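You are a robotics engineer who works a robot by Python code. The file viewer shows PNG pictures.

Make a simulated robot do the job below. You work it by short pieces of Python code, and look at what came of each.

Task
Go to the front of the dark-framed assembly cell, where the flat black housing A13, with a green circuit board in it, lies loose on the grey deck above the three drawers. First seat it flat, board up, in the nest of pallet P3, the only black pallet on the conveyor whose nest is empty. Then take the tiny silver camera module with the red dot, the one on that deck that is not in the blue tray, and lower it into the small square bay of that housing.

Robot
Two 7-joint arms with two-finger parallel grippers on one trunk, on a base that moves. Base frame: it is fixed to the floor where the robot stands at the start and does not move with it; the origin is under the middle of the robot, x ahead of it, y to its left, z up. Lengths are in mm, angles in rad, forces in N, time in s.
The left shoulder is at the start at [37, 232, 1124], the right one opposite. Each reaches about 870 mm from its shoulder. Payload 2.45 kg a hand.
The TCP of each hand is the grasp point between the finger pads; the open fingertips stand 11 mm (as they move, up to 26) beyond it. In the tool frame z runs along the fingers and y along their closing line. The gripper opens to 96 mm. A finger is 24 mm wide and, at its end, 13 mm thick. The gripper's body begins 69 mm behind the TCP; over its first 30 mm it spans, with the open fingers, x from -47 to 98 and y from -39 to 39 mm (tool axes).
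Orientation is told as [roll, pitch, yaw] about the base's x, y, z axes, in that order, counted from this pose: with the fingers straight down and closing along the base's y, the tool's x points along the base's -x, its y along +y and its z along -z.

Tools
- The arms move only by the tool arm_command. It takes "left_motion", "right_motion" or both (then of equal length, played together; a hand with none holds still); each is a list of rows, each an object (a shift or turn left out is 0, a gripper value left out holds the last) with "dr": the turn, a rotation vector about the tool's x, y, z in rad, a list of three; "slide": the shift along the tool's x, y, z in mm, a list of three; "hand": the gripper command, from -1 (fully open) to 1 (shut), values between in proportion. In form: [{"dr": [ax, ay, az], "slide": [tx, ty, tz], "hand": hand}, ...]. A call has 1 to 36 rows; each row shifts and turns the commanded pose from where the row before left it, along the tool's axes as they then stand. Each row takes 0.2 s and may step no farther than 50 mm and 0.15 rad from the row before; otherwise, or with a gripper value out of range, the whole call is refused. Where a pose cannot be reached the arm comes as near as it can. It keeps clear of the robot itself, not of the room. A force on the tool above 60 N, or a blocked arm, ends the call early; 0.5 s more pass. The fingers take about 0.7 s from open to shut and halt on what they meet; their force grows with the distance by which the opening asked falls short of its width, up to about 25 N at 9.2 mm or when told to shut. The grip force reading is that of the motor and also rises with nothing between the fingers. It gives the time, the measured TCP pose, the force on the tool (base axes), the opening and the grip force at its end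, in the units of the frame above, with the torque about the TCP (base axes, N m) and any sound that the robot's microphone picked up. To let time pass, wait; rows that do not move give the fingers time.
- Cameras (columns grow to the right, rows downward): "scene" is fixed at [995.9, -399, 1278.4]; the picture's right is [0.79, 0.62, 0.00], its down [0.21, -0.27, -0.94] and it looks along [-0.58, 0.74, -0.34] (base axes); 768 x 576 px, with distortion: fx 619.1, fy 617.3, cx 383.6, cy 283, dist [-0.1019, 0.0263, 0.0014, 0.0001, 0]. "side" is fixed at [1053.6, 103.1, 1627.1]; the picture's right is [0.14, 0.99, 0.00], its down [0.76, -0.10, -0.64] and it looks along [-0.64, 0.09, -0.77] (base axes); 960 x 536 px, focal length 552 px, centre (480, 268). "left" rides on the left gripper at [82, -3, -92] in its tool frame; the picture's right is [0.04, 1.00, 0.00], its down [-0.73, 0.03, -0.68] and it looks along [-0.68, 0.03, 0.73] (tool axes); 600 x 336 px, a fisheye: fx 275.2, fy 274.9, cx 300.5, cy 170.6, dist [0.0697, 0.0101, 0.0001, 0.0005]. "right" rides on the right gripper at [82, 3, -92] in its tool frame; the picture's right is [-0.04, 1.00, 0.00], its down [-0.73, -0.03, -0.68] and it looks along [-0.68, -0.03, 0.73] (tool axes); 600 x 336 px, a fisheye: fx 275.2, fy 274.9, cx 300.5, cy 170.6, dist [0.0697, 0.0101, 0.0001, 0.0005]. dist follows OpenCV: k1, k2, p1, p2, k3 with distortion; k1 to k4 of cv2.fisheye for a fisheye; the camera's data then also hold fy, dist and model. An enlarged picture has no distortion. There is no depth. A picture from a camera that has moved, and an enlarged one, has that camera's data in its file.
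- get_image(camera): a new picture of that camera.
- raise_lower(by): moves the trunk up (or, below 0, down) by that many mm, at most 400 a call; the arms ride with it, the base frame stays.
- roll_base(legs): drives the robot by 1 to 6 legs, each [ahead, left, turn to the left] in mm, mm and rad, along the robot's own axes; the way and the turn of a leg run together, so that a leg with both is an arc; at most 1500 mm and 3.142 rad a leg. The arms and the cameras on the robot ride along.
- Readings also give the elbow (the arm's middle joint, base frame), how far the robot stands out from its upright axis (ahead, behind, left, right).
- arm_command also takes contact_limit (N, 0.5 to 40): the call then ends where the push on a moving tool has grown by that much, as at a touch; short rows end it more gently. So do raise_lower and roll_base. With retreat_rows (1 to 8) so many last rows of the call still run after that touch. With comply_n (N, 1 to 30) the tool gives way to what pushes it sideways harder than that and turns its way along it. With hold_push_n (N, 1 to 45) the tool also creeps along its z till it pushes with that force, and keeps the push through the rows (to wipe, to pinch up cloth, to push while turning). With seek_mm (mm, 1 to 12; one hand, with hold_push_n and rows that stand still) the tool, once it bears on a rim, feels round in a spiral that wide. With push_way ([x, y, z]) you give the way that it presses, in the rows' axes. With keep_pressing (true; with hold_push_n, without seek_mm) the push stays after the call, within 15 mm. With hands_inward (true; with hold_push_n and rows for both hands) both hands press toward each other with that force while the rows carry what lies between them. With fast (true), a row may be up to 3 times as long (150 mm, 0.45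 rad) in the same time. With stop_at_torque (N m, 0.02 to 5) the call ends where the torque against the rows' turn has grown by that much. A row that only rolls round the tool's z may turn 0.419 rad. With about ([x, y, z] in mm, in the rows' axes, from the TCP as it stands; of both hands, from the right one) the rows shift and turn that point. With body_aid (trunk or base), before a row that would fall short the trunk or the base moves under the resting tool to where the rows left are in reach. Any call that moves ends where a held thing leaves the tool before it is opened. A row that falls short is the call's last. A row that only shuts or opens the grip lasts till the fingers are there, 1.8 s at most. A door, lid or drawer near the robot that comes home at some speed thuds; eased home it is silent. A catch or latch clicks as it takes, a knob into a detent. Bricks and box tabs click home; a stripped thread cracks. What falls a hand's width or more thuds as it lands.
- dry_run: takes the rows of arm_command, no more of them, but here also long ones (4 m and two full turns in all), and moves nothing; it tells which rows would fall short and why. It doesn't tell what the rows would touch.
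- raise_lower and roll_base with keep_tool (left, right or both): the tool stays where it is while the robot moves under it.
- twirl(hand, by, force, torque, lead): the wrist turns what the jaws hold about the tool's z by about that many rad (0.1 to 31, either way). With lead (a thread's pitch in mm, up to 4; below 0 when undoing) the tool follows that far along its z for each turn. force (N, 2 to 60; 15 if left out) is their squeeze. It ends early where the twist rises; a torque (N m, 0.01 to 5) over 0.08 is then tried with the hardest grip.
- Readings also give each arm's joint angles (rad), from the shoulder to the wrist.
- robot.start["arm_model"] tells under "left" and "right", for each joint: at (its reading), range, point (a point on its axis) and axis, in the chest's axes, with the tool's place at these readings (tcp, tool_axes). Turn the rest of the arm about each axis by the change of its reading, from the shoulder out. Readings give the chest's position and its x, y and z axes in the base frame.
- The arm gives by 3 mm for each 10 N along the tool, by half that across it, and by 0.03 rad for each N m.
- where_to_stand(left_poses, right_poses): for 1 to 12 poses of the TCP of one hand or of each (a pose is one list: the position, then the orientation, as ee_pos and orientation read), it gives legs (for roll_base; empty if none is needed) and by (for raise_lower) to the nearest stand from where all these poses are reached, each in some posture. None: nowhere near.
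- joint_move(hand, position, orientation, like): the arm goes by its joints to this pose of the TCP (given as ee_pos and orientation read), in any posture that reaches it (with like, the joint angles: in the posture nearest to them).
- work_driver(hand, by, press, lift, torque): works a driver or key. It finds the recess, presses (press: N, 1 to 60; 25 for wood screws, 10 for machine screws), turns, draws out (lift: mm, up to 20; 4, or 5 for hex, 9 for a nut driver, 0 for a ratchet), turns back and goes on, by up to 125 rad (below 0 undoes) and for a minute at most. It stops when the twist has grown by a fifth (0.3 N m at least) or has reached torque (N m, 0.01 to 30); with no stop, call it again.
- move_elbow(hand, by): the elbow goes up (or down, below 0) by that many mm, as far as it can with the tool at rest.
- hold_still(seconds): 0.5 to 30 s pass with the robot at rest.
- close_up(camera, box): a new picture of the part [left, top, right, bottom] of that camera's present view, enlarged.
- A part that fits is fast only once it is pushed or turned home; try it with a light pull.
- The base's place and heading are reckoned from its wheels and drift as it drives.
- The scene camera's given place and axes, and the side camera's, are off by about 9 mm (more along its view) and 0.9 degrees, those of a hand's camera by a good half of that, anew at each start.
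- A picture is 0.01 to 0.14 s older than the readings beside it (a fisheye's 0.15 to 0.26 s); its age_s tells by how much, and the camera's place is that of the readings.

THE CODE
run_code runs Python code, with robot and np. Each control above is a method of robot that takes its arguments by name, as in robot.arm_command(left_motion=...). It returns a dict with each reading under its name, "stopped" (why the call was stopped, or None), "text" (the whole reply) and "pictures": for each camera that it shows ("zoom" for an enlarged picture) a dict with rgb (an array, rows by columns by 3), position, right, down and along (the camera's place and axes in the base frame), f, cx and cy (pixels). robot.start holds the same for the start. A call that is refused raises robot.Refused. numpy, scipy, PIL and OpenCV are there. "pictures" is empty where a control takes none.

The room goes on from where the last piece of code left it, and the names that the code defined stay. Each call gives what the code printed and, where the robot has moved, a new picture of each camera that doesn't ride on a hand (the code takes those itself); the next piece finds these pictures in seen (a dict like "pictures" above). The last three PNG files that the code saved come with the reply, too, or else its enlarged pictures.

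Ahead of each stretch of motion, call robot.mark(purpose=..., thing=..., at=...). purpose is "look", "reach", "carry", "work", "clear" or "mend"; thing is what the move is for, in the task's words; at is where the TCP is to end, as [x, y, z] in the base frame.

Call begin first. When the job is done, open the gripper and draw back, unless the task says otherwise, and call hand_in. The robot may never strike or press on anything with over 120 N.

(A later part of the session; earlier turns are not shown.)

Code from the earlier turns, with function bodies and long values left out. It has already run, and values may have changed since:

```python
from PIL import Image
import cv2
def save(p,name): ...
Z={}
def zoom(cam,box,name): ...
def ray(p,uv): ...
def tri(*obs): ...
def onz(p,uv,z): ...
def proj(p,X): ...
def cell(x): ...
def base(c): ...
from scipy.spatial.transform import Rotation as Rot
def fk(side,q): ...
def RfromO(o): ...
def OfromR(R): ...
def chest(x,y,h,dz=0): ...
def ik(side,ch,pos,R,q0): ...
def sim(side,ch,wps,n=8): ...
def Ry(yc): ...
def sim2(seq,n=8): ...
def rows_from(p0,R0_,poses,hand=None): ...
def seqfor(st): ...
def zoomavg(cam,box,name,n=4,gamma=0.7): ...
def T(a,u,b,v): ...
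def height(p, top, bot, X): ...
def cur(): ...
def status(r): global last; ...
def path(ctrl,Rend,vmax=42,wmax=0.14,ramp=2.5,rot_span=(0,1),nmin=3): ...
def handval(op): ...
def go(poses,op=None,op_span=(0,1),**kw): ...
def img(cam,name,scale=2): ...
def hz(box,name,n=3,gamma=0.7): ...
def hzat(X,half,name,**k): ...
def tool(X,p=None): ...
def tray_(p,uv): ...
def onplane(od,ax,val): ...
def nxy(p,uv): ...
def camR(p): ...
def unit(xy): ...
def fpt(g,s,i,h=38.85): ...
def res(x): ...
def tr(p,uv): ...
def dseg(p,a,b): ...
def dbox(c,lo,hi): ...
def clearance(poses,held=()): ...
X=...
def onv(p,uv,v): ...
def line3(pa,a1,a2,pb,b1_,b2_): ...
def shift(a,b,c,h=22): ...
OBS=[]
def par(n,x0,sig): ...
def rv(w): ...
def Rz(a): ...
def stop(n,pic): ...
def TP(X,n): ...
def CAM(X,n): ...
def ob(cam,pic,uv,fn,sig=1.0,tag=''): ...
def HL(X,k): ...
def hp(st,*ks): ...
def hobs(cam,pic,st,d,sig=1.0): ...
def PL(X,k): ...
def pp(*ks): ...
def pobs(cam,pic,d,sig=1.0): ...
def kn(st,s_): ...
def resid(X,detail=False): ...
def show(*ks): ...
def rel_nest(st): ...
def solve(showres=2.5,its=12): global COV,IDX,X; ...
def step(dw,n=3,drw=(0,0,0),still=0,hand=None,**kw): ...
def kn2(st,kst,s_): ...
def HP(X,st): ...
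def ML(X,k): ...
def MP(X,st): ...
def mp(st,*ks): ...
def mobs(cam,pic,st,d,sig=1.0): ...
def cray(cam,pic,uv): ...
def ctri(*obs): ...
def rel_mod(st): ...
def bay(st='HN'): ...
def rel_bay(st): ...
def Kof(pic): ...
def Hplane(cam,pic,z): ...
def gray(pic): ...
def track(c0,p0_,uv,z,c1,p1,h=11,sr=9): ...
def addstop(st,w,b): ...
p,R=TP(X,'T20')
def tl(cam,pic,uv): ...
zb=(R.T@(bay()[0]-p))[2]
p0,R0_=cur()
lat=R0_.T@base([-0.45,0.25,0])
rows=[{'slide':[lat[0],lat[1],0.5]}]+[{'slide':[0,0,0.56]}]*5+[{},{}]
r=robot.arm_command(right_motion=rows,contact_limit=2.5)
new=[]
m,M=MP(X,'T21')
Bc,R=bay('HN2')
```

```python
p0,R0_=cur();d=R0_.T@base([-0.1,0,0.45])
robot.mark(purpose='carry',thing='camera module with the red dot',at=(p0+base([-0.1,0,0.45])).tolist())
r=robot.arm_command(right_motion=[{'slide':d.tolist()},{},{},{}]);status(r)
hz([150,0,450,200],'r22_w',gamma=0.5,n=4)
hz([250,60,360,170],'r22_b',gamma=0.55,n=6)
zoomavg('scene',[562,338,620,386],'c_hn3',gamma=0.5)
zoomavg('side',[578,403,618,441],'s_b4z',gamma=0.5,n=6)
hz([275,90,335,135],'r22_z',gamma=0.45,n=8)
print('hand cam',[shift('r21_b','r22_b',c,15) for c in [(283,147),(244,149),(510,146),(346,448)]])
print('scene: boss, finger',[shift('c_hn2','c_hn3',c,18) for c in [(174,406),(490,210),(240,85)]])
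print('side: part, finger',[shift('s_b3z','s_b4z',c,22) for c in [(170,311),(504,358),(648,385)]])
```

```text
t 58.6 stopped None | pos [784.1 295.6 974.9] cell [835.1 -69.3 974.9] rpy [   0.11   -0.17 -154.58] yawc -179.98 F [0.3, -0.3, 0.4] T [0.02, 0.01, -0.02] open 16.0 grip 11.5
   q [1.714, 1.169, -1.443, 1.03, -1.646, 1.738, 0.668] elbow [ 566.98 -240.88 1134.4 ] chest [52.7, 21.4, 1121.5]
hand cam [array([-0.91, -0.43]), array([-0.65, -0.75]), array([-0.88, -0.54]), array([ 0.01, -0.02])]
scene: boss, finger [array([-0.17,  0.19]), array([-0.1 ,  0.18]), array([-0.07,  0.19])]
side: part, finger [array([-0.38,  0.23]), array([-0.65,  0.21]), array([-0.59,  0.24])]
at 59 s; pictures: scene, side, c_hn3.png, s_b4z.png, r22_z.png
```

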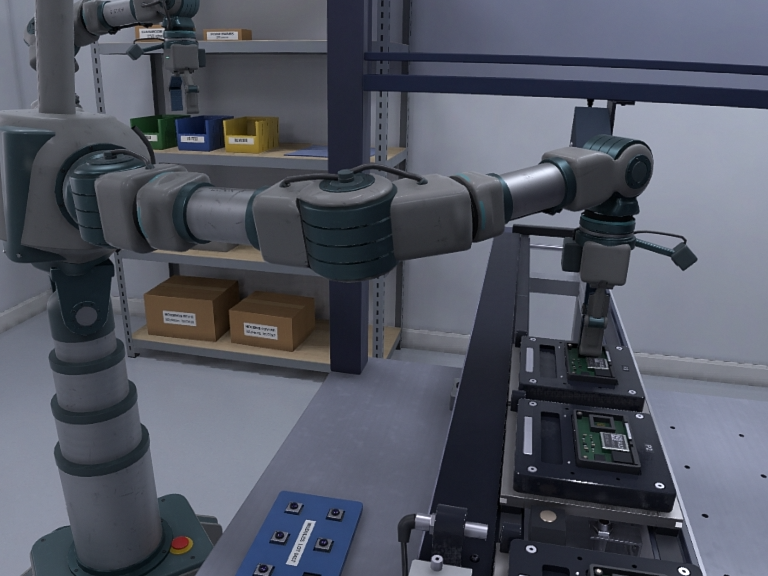

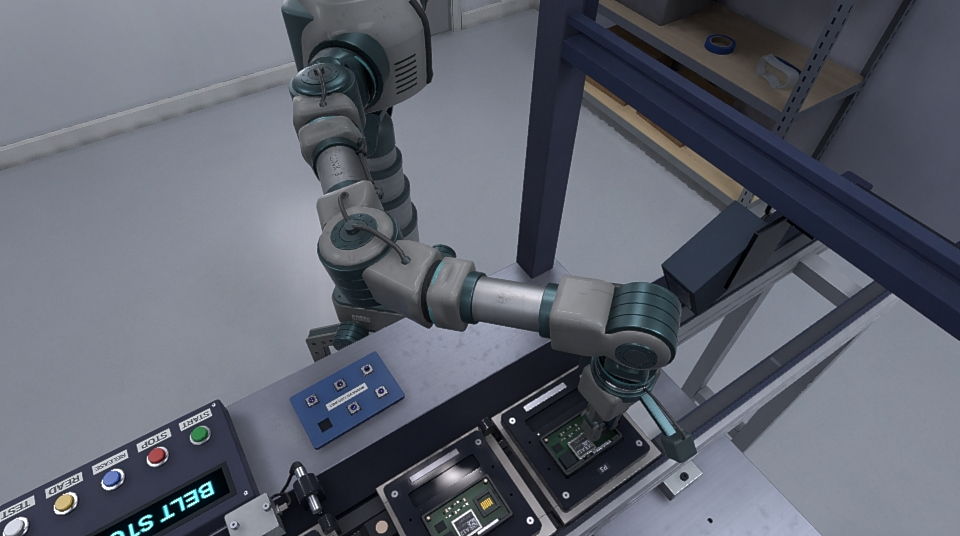

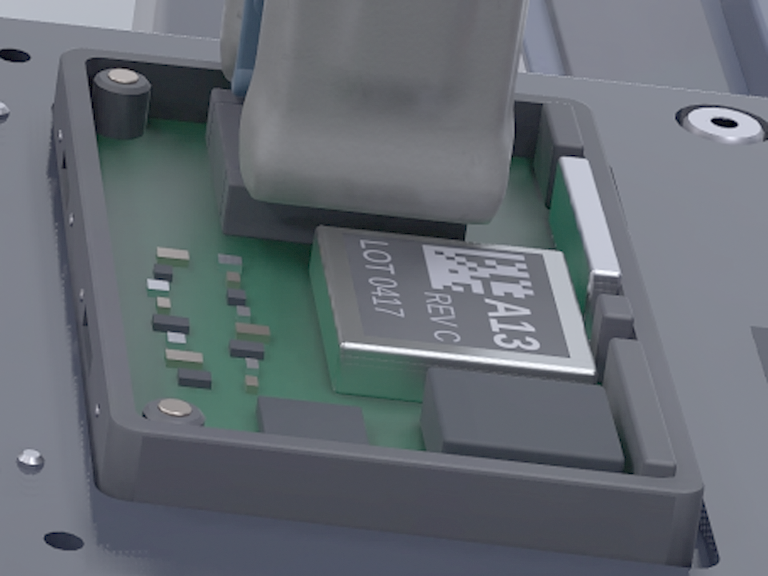

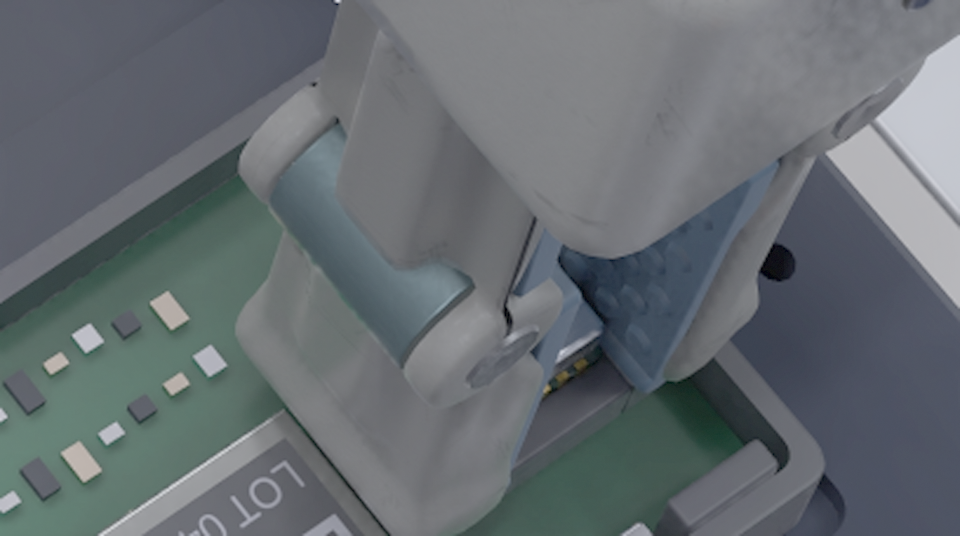

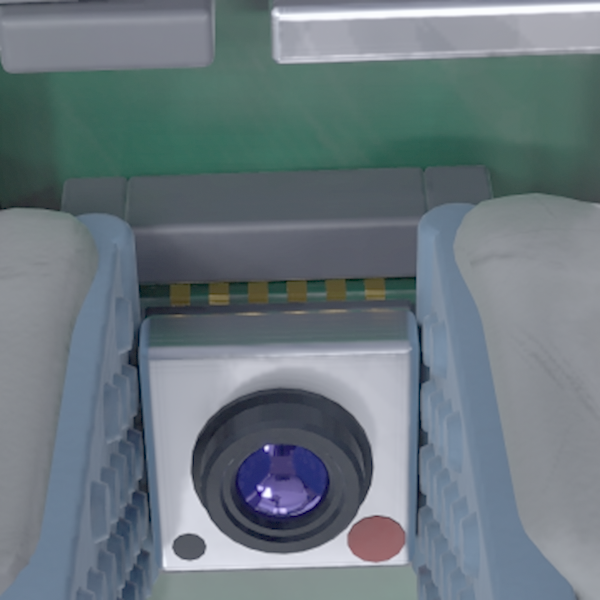

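```python
p0,R0_=cur();d=R0_.T@base([-0.35,0,0.05])
robot.mark(purpose='carry',thing='camera module with the red dot',at=(p0+base([-0.35,0,0.05])).tolist())
r=robot.arm_command(right_motion=[{'slide':d.tolist()},{},{},{}]);status(r)
hz([150,0,450,200],'r23_w',gamma=0.5,n=4)
hz([250,60,360,170],'r23_b',gamma=0.55,n=6)
zoomavg('scene',[562,338,620,386],'c_hn4',gamma=0.5)
zoomavg('side',[578,403,618,441],'s_b5z',gamma=0.5,n=6)
hz([275,90,335,135],'r23_z',gamma=0.45,n=8)
print('hand cam',[shift('r22_b','r23_b',c,15) for c in [(283,147),(244,149),(510,146),(346,448)]])
print('scene: boss, finger',[shift('c_hn3','c_hn4',c,18) for c in [(174,406),(490,210),(240,85)]])
print('side: part, finger',[shift('s_b4z','s_b5z',c,22) for c in [(170,311),(504,358),(648,385)]])
```

```text
t 59.5 stopped None | pos [784.1 295.5 974.9] cell [835.06 -69.39 974.9 ] rpy [   0.11   -0.17 -154.58] yawc -179.98 F [0.2, 0.2, 0.0] T [0.01, -0.03, -0.01] open 16.0 grip 12.2
   q [1.714, 1.169, -1.443, 1.03, -1.646, 1.738, 0.668] elbow [ 566.98 -240.88 1134.4 ] chest [52.7, 21.3, 1121.5]
hand cam [array([ 0.17, -0.05]), array([-0.47, -0.49]), array([ 0.15, -0.05]), array([0.01, 0.02])]
scene: boss, finger [array([-0.03,  0.1 ]), array([ 0.14, -0.  ]), array([-0.01,  0.11])]
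side: part, finger [array([-0.21,  0.14]), array([-0.08,  0.04]), array([-0.16,  0.12])]
at 60 s; pictures: scene, side, c_hn4.png, s_b5z.png, r23_z.png
```

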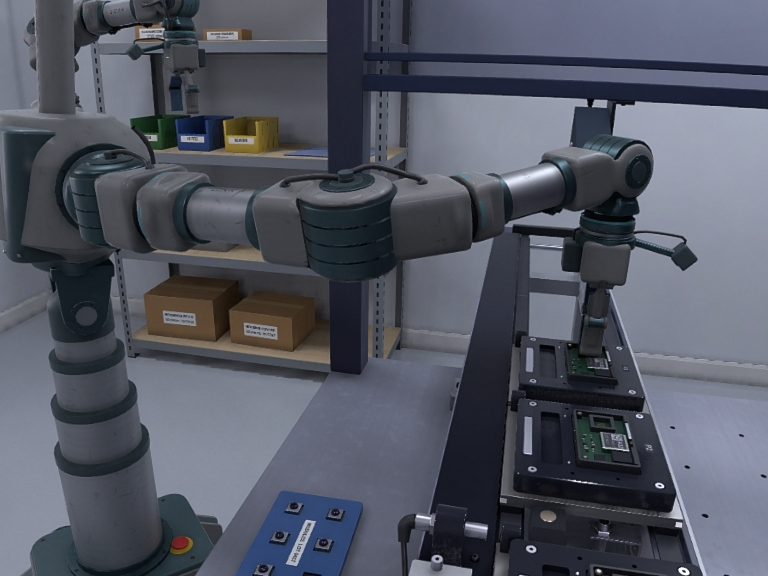

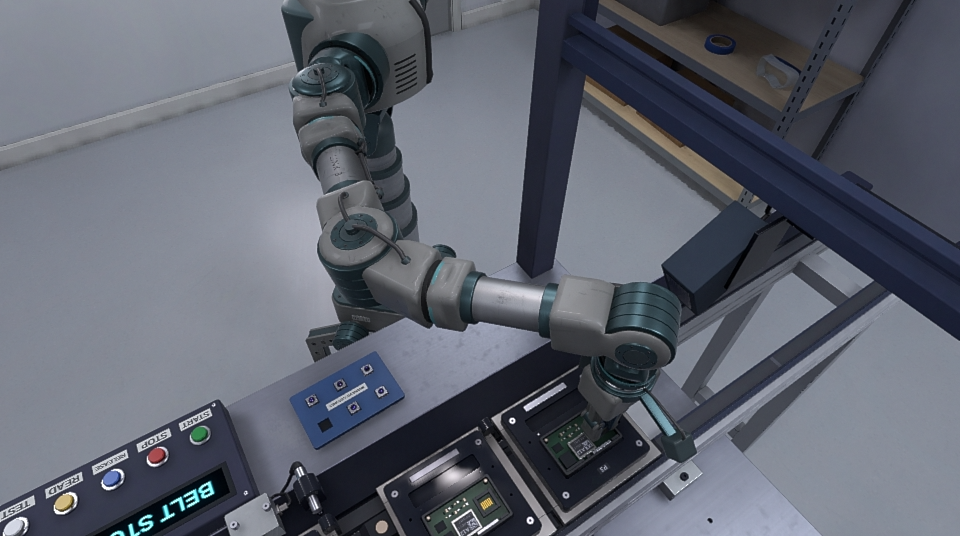

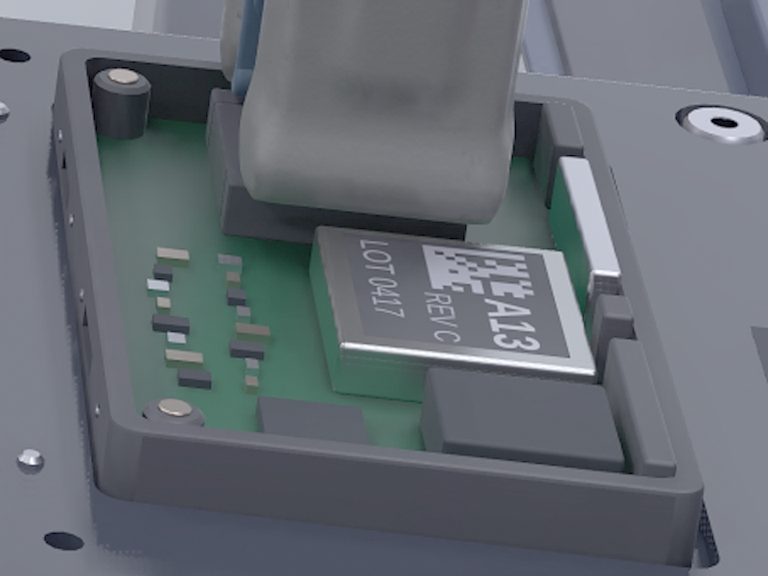

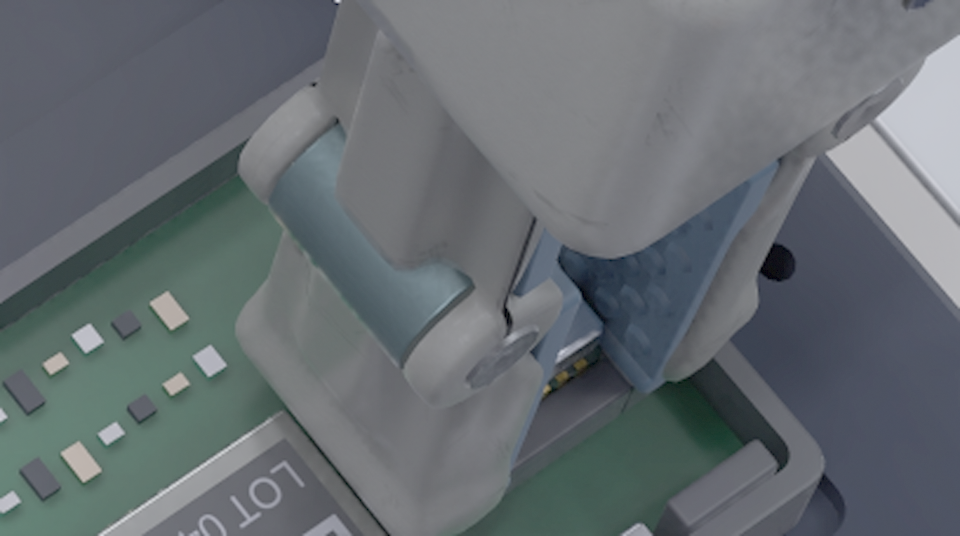

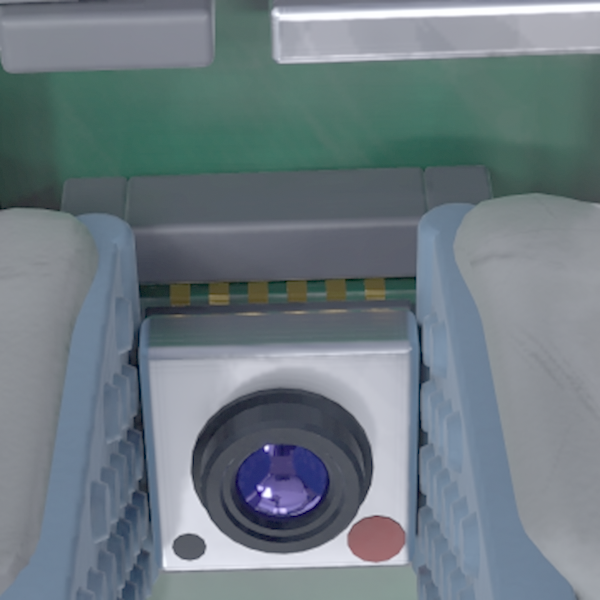

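```python
hz([255,85,355,185],'r23_m',gamma=0.5,n=10)
def crop(pic,x0,y0,x1,y1,s,g=0.45):
    a=(255*(Z[pic]['rgb'][y0:y1,x0:x1]/255)**g).astype(np.uint8);return cv2.resize(a,None,fx=s,fy=s,interpolation=cv2.INTER_CUBIC)
Image.fromarray(np.vstack([crop(k,180,140,390,190,5) for k in ('r18_m','r23_m')])).save('cmp1.png')
Image.fromarray(np.hstack([crop('s_b2z',536,320,626,420,6),crop('s_b5z',529,324,619,424,6)])).save('cmp2.png')
for k in ('r18_m','r23_m'):
    a=Z[k]['rgb'][150:180,293:301].mean(1);b=Z[k]['rgb'][150:180,307:314].mean(1)
    print(k,'gold',(a[:,0]-a[:,2]).round());print('   between',b[:,0].round())
# the finger's place as the scene camera sees it
zoomavg('scene',[570,300,622,362],'c_k',gamma=0.5,n=6)
def cproj(cam,pic,Xw): p,R=CAM(X,cam);q=Kof(pic)@(R.T@(Xw-p));return q[:2]/q[2]
print([cproj('scene','c_k',kn2('T21','T18',s_)(X)[0]) for s_ in ((-1,1),(1,1),(-1,-1))])
print([cproj('side','s_b5z',a) for a in mp('T21','b-+','b++','t-+')(X)],[cproj('side','s_b5z',a) for a in hp('HN2','i+-','i--')(dict(X))])
```

```text
r18_m gold [-12. -12. -13. -13. -13. -11.  -5.  11.  30.  45.  50.  52.  52.  52.  52.  49.  44.  38.  35.  32.  30.  26.  18.   7.  -2.  -5.  -6.  -7.  -8.
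 -11.]
   between [35. 35. 35. 34. 35. 35. 35. 35. 31. 20. 15. 15. 15. 14. 14. 15. 17. 14.  9.  7.  6.  6.  7.  8.  9. 10. 10.  9. 17. 47.]
r23_m gold [-9. -9. -9. -9. -7. -5. -2.  3.  9. 12. 14. 14. 15. 16. 16. 16. 16. 16. 16. 17. 17. 15. 10.  2. -4. -6. -7. -7. -5. -3.]
   between [22. 22. 22. 21. 20. 20. 12.  2.  1.  4.  3.  3.  3.  3.  3.  5. 13. 17. 15. 13. 10.  9. 10. 11. 11. 12. 12. 13. 18. 26.]
[array([273.85, 191.82]), array([484.42, 212.68]), array([247.96,  78.43])]
[array([597.96, 356.04]), array([466.06, 447.24]), array([603.57, 325.1 ])] [array([604.28, 355.47]), array([463.8 , 452.56])]
at 60 s; pictures: cmp1.png, cmp2.png, c_k.png
```

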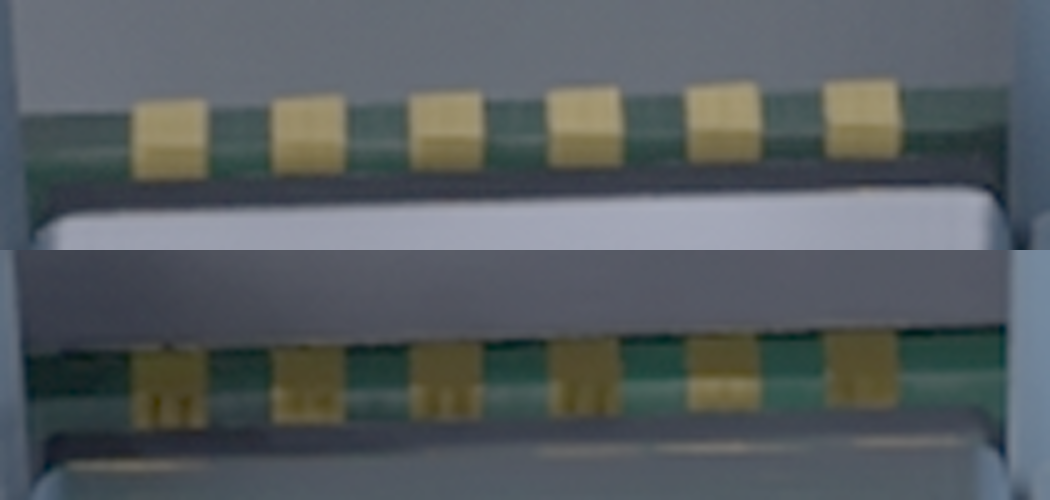

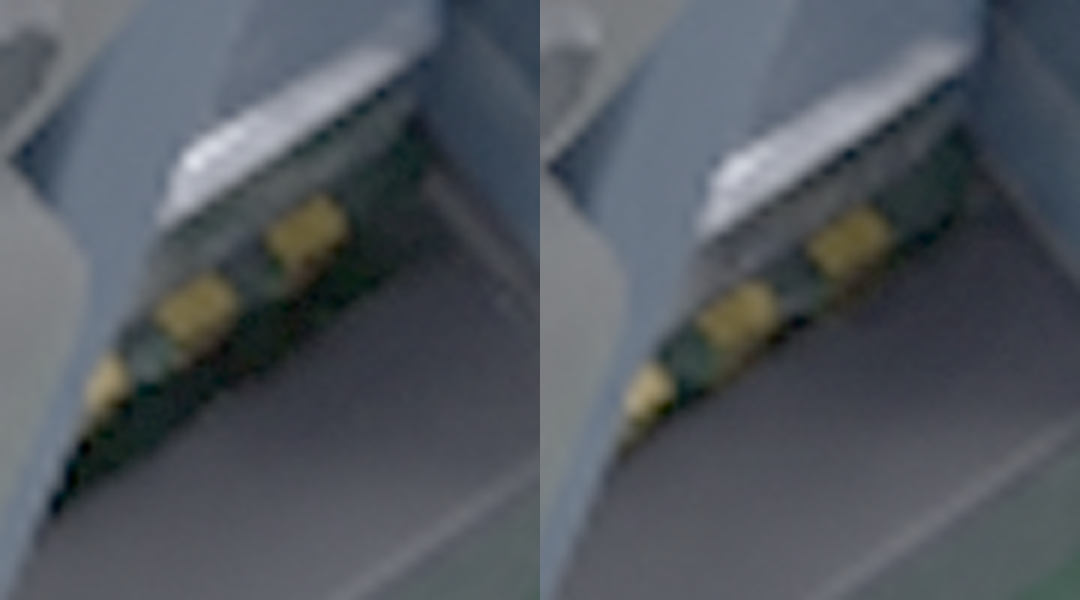

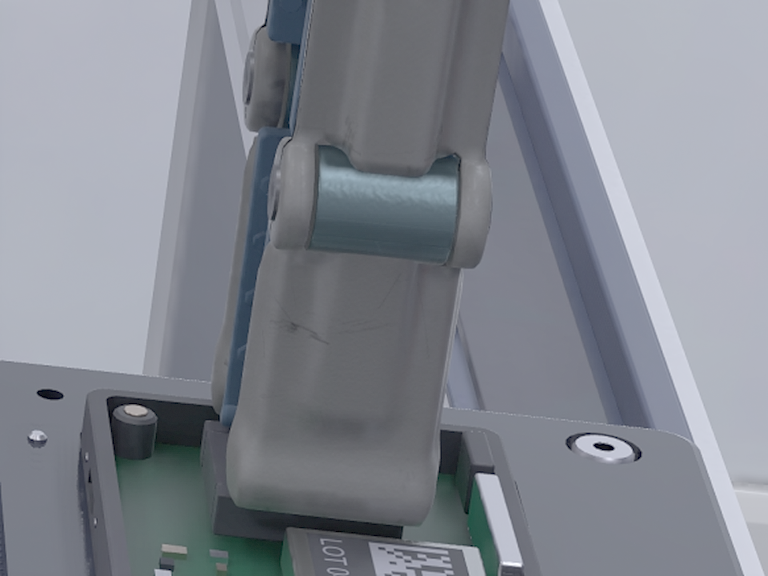

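```python
robot.mark(purpose='carry',thing='camera module with the red dot',at=cur()[0].tolist())
r=robot.arm_command(right_motion=[{'hand':handval(14.4)},{'hand':handval(17.6)},{},{}]);status(r);print([l for l in r['text'].split('\n') if 'heard' in l])
hz([250,60,360,170],'r24_b',gamma=0.55,n=6)
zoomavg('side',[578,403,618,441],'s_b6z',gamma=0.5,n=6);
```

```text
t 60.7 stopped None | pos [783.4 296.2 976.2] cell [834.72 -68.46 976.2 ] rpy [   0.23   -0.23 -154.58] yawc -179.98 F [0.5, -0.1, 0.4] T [0.0, 0.0, -0.02] open 17.4 grip 0.1
   q [1.714, 1.168, -1.443, 1.028, -1.644, 1.742, 0.67] elbow [ 566.98 -240.88 1134.4 ] chest [52.8, 21.3, 1121.5]
[]
at 61 s; pictures: scene, side, r24_b.png, s_b6z.png
```

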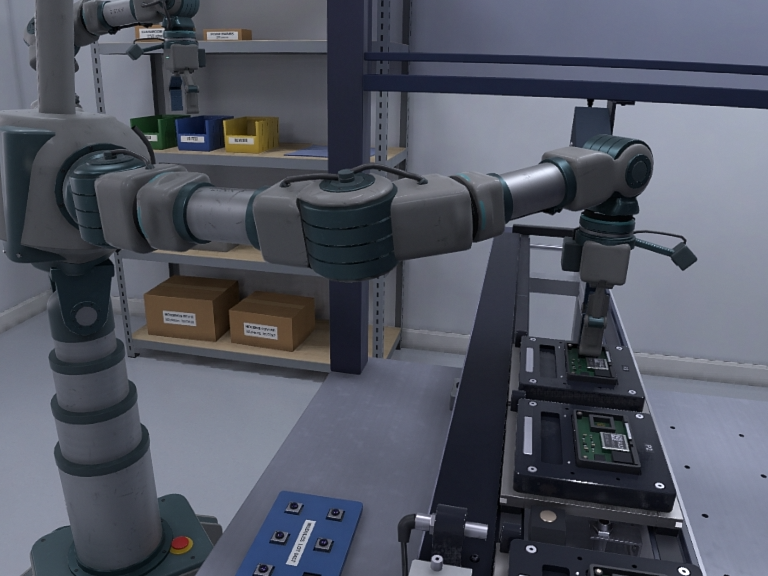

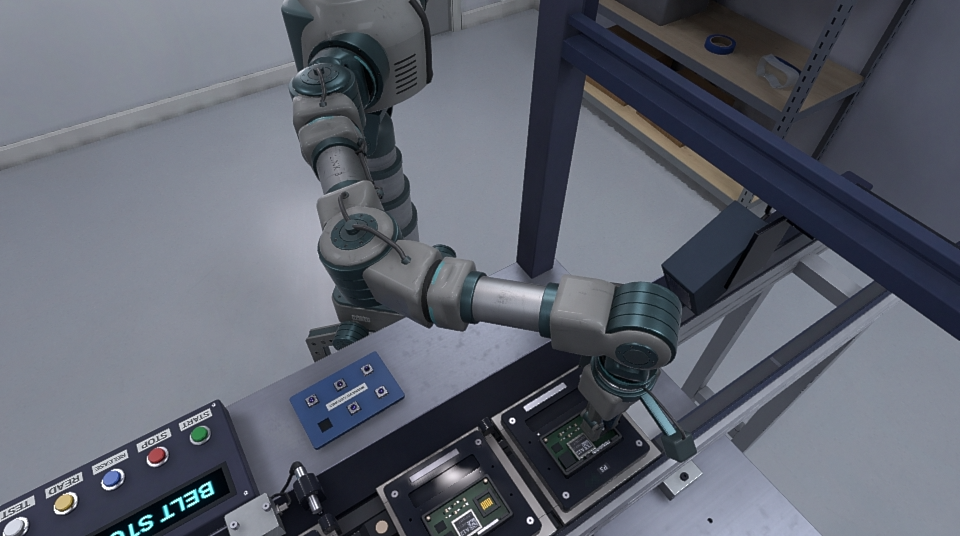

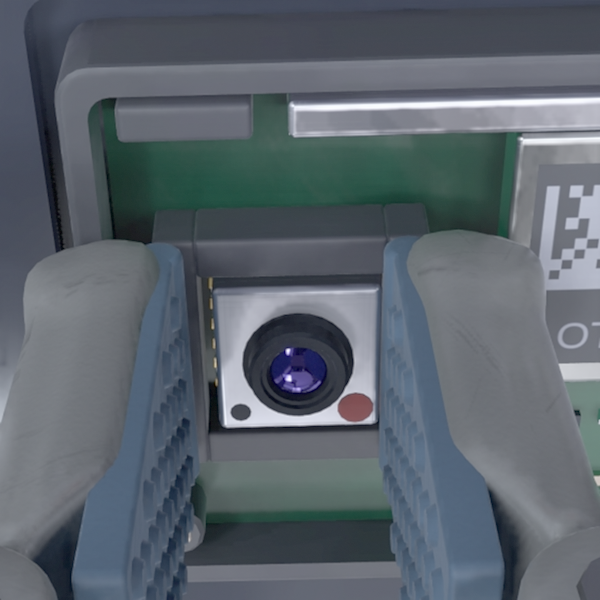

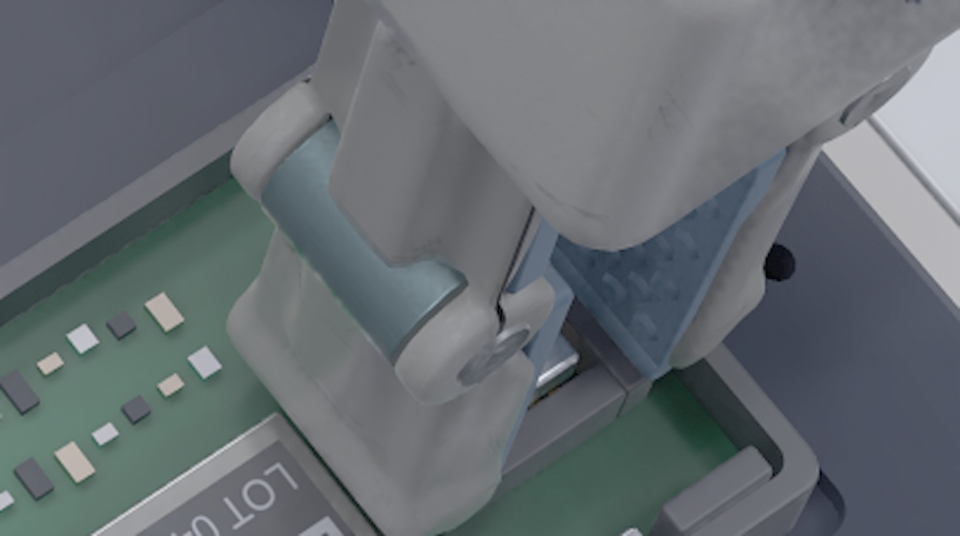

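```python
p0,R0_=cur();tgt=base([600,-150,1025])
ps=path([p0+[0,0,14],p0+[0,0,34],base([770,-100,1022]),tgt],R0_,vmax=30,ramp=3.5)
print(len(ps),[cell(p) for p,R in ps[:5]],robot.dry_run(right_motion=rows_from(*cur(),ps))['text'])
robot.mark(purpose='clear',thing='camera module with the red dot',at=tgt.tolist())
r=go(ps,op=96,op_span=(0.2,0.85));print([l for l in r['text'].split('\n') if 'heard' in l])
zoomavg('scene',[562,338,620,386],'c_end',gamma=0.5)
zoomavg('side',[538,402,626,478],'s_end',gamma=0.5)
zoomavg('side',[280,335,430,455],'s_tray',gamma=0.8,n=1);
```

```text
13 [array([834.72, -68.46, 980.36]), array([834.72, -68.46, 992.83]), array([ 826.63,  -72.41, 1009.18]), array([ 801.32,  -84.73, 1016.28]), array([ 774.42,  -95.4 , 1019.11])] every row is in reach
t 63.6 stopped None | pos [ 608.   121.2 1025.8] cell [ 601.21 -151.31 1025.8 ] rpy [   0.06   -0.06 -154.64] yawc -180.04 F [-0.1, 0.0, -0.8] T [-0.01, 0.01, -0.01] open 95.9 grip 0.0
   q [1.843, 1.775, -1.37, 2.112, -1.4, 1.92, 1.178] elbow [ 457.37 -413.45 1119.1 ] chest [52.5, 19.7, 1123.3]
[]
at 64 s; pictures: scene, side, c_end.png, s_end.png, s_tray.png
```

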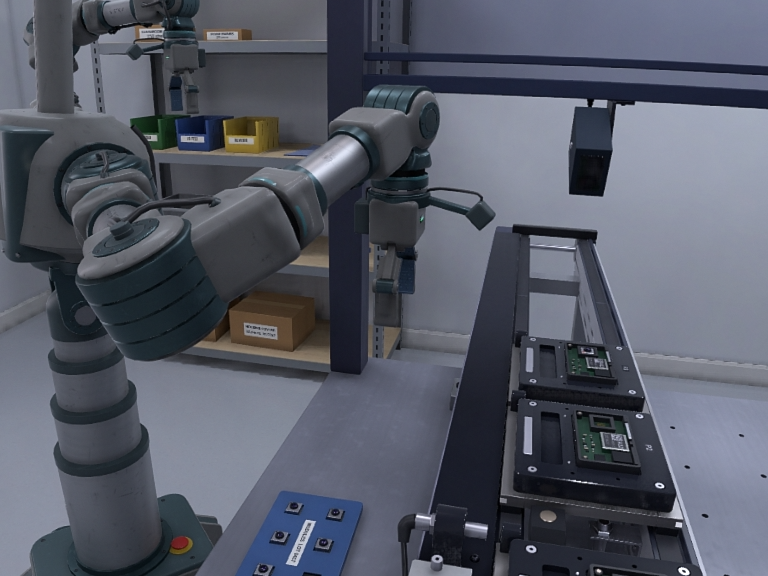

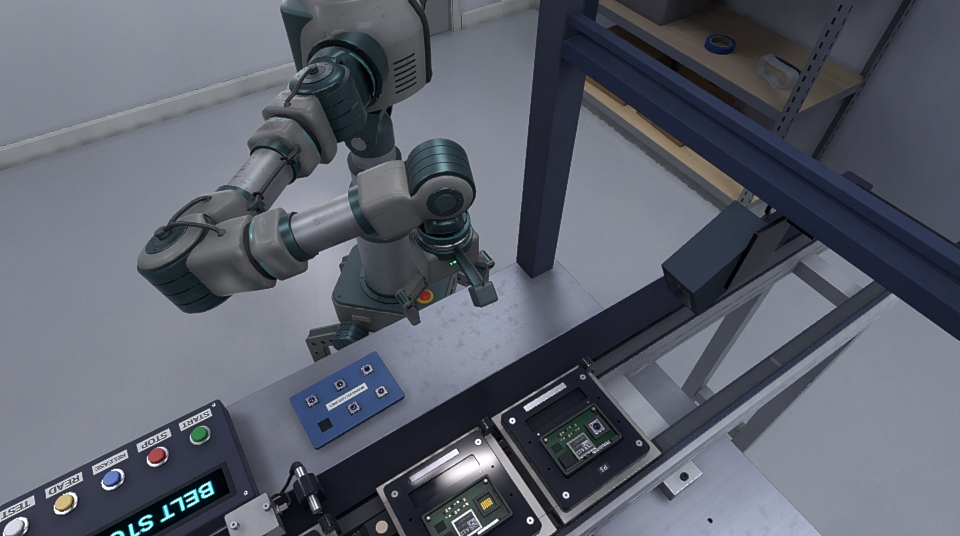

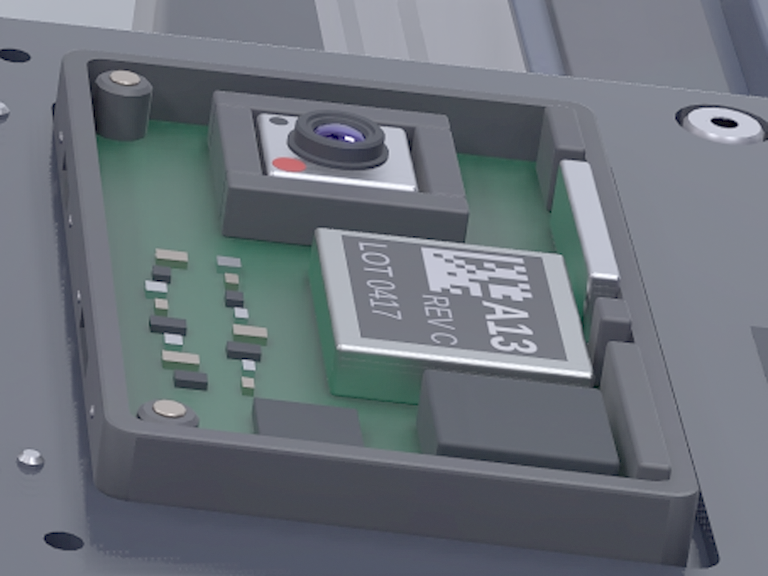

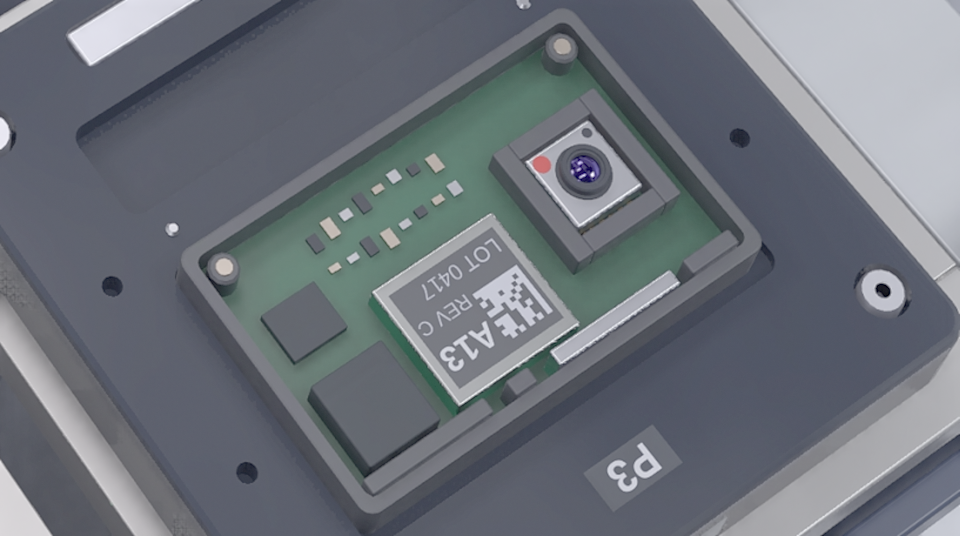

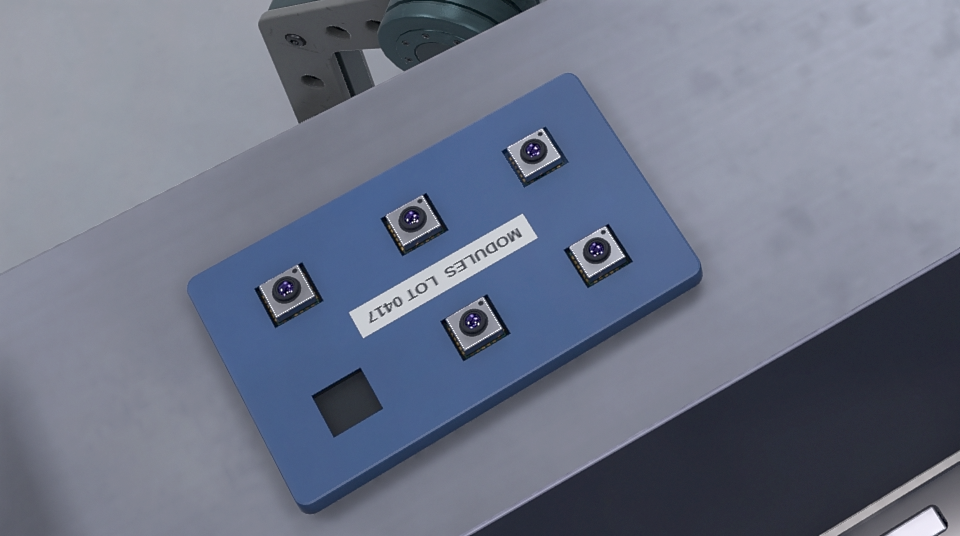

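```python
zp=X['PP'][2]
for n,a,b in [('boss1',(225,268),(169,408)),('boss2',(562,47),(124,78)),('shield far',(579,323),(561,253)),('bay corner',(591,88),(214,91)),('bay corner',(679,193),(448,116)),('red',(541.5,164),(289,164.5)),('black',(587,132.5),(279,121)),('can corner',(643,184),(404,127))]:
    print(n,'%.2f'%(ctri(('side','s_end',a),('scene','c_end',b))[2]-zp))
print('A12 bosses',[round(ctri(('side','s_p4',a),('scene','c_p4',b))[2]-zp,2) for a,b in [((277,465),(324,376)),((502,317),(289,130))]],'module height - bay depth',X['Msz'][2]-X['Hbay'][5])
```

```text
boss1 7.23
boss2 7.17
shield far 6.88
bay corner 7.22
bay corner 7.23
red 7.44
black 7.38
can corner 7.31
A12 bosses [np.float64(7.29), np.float64(7.14)] module height - bay depth 0.7218538360092639
at 64 s; pictures: none, as the robot has not moved
```

Request:
hand_in()

```text
Handed in.
```

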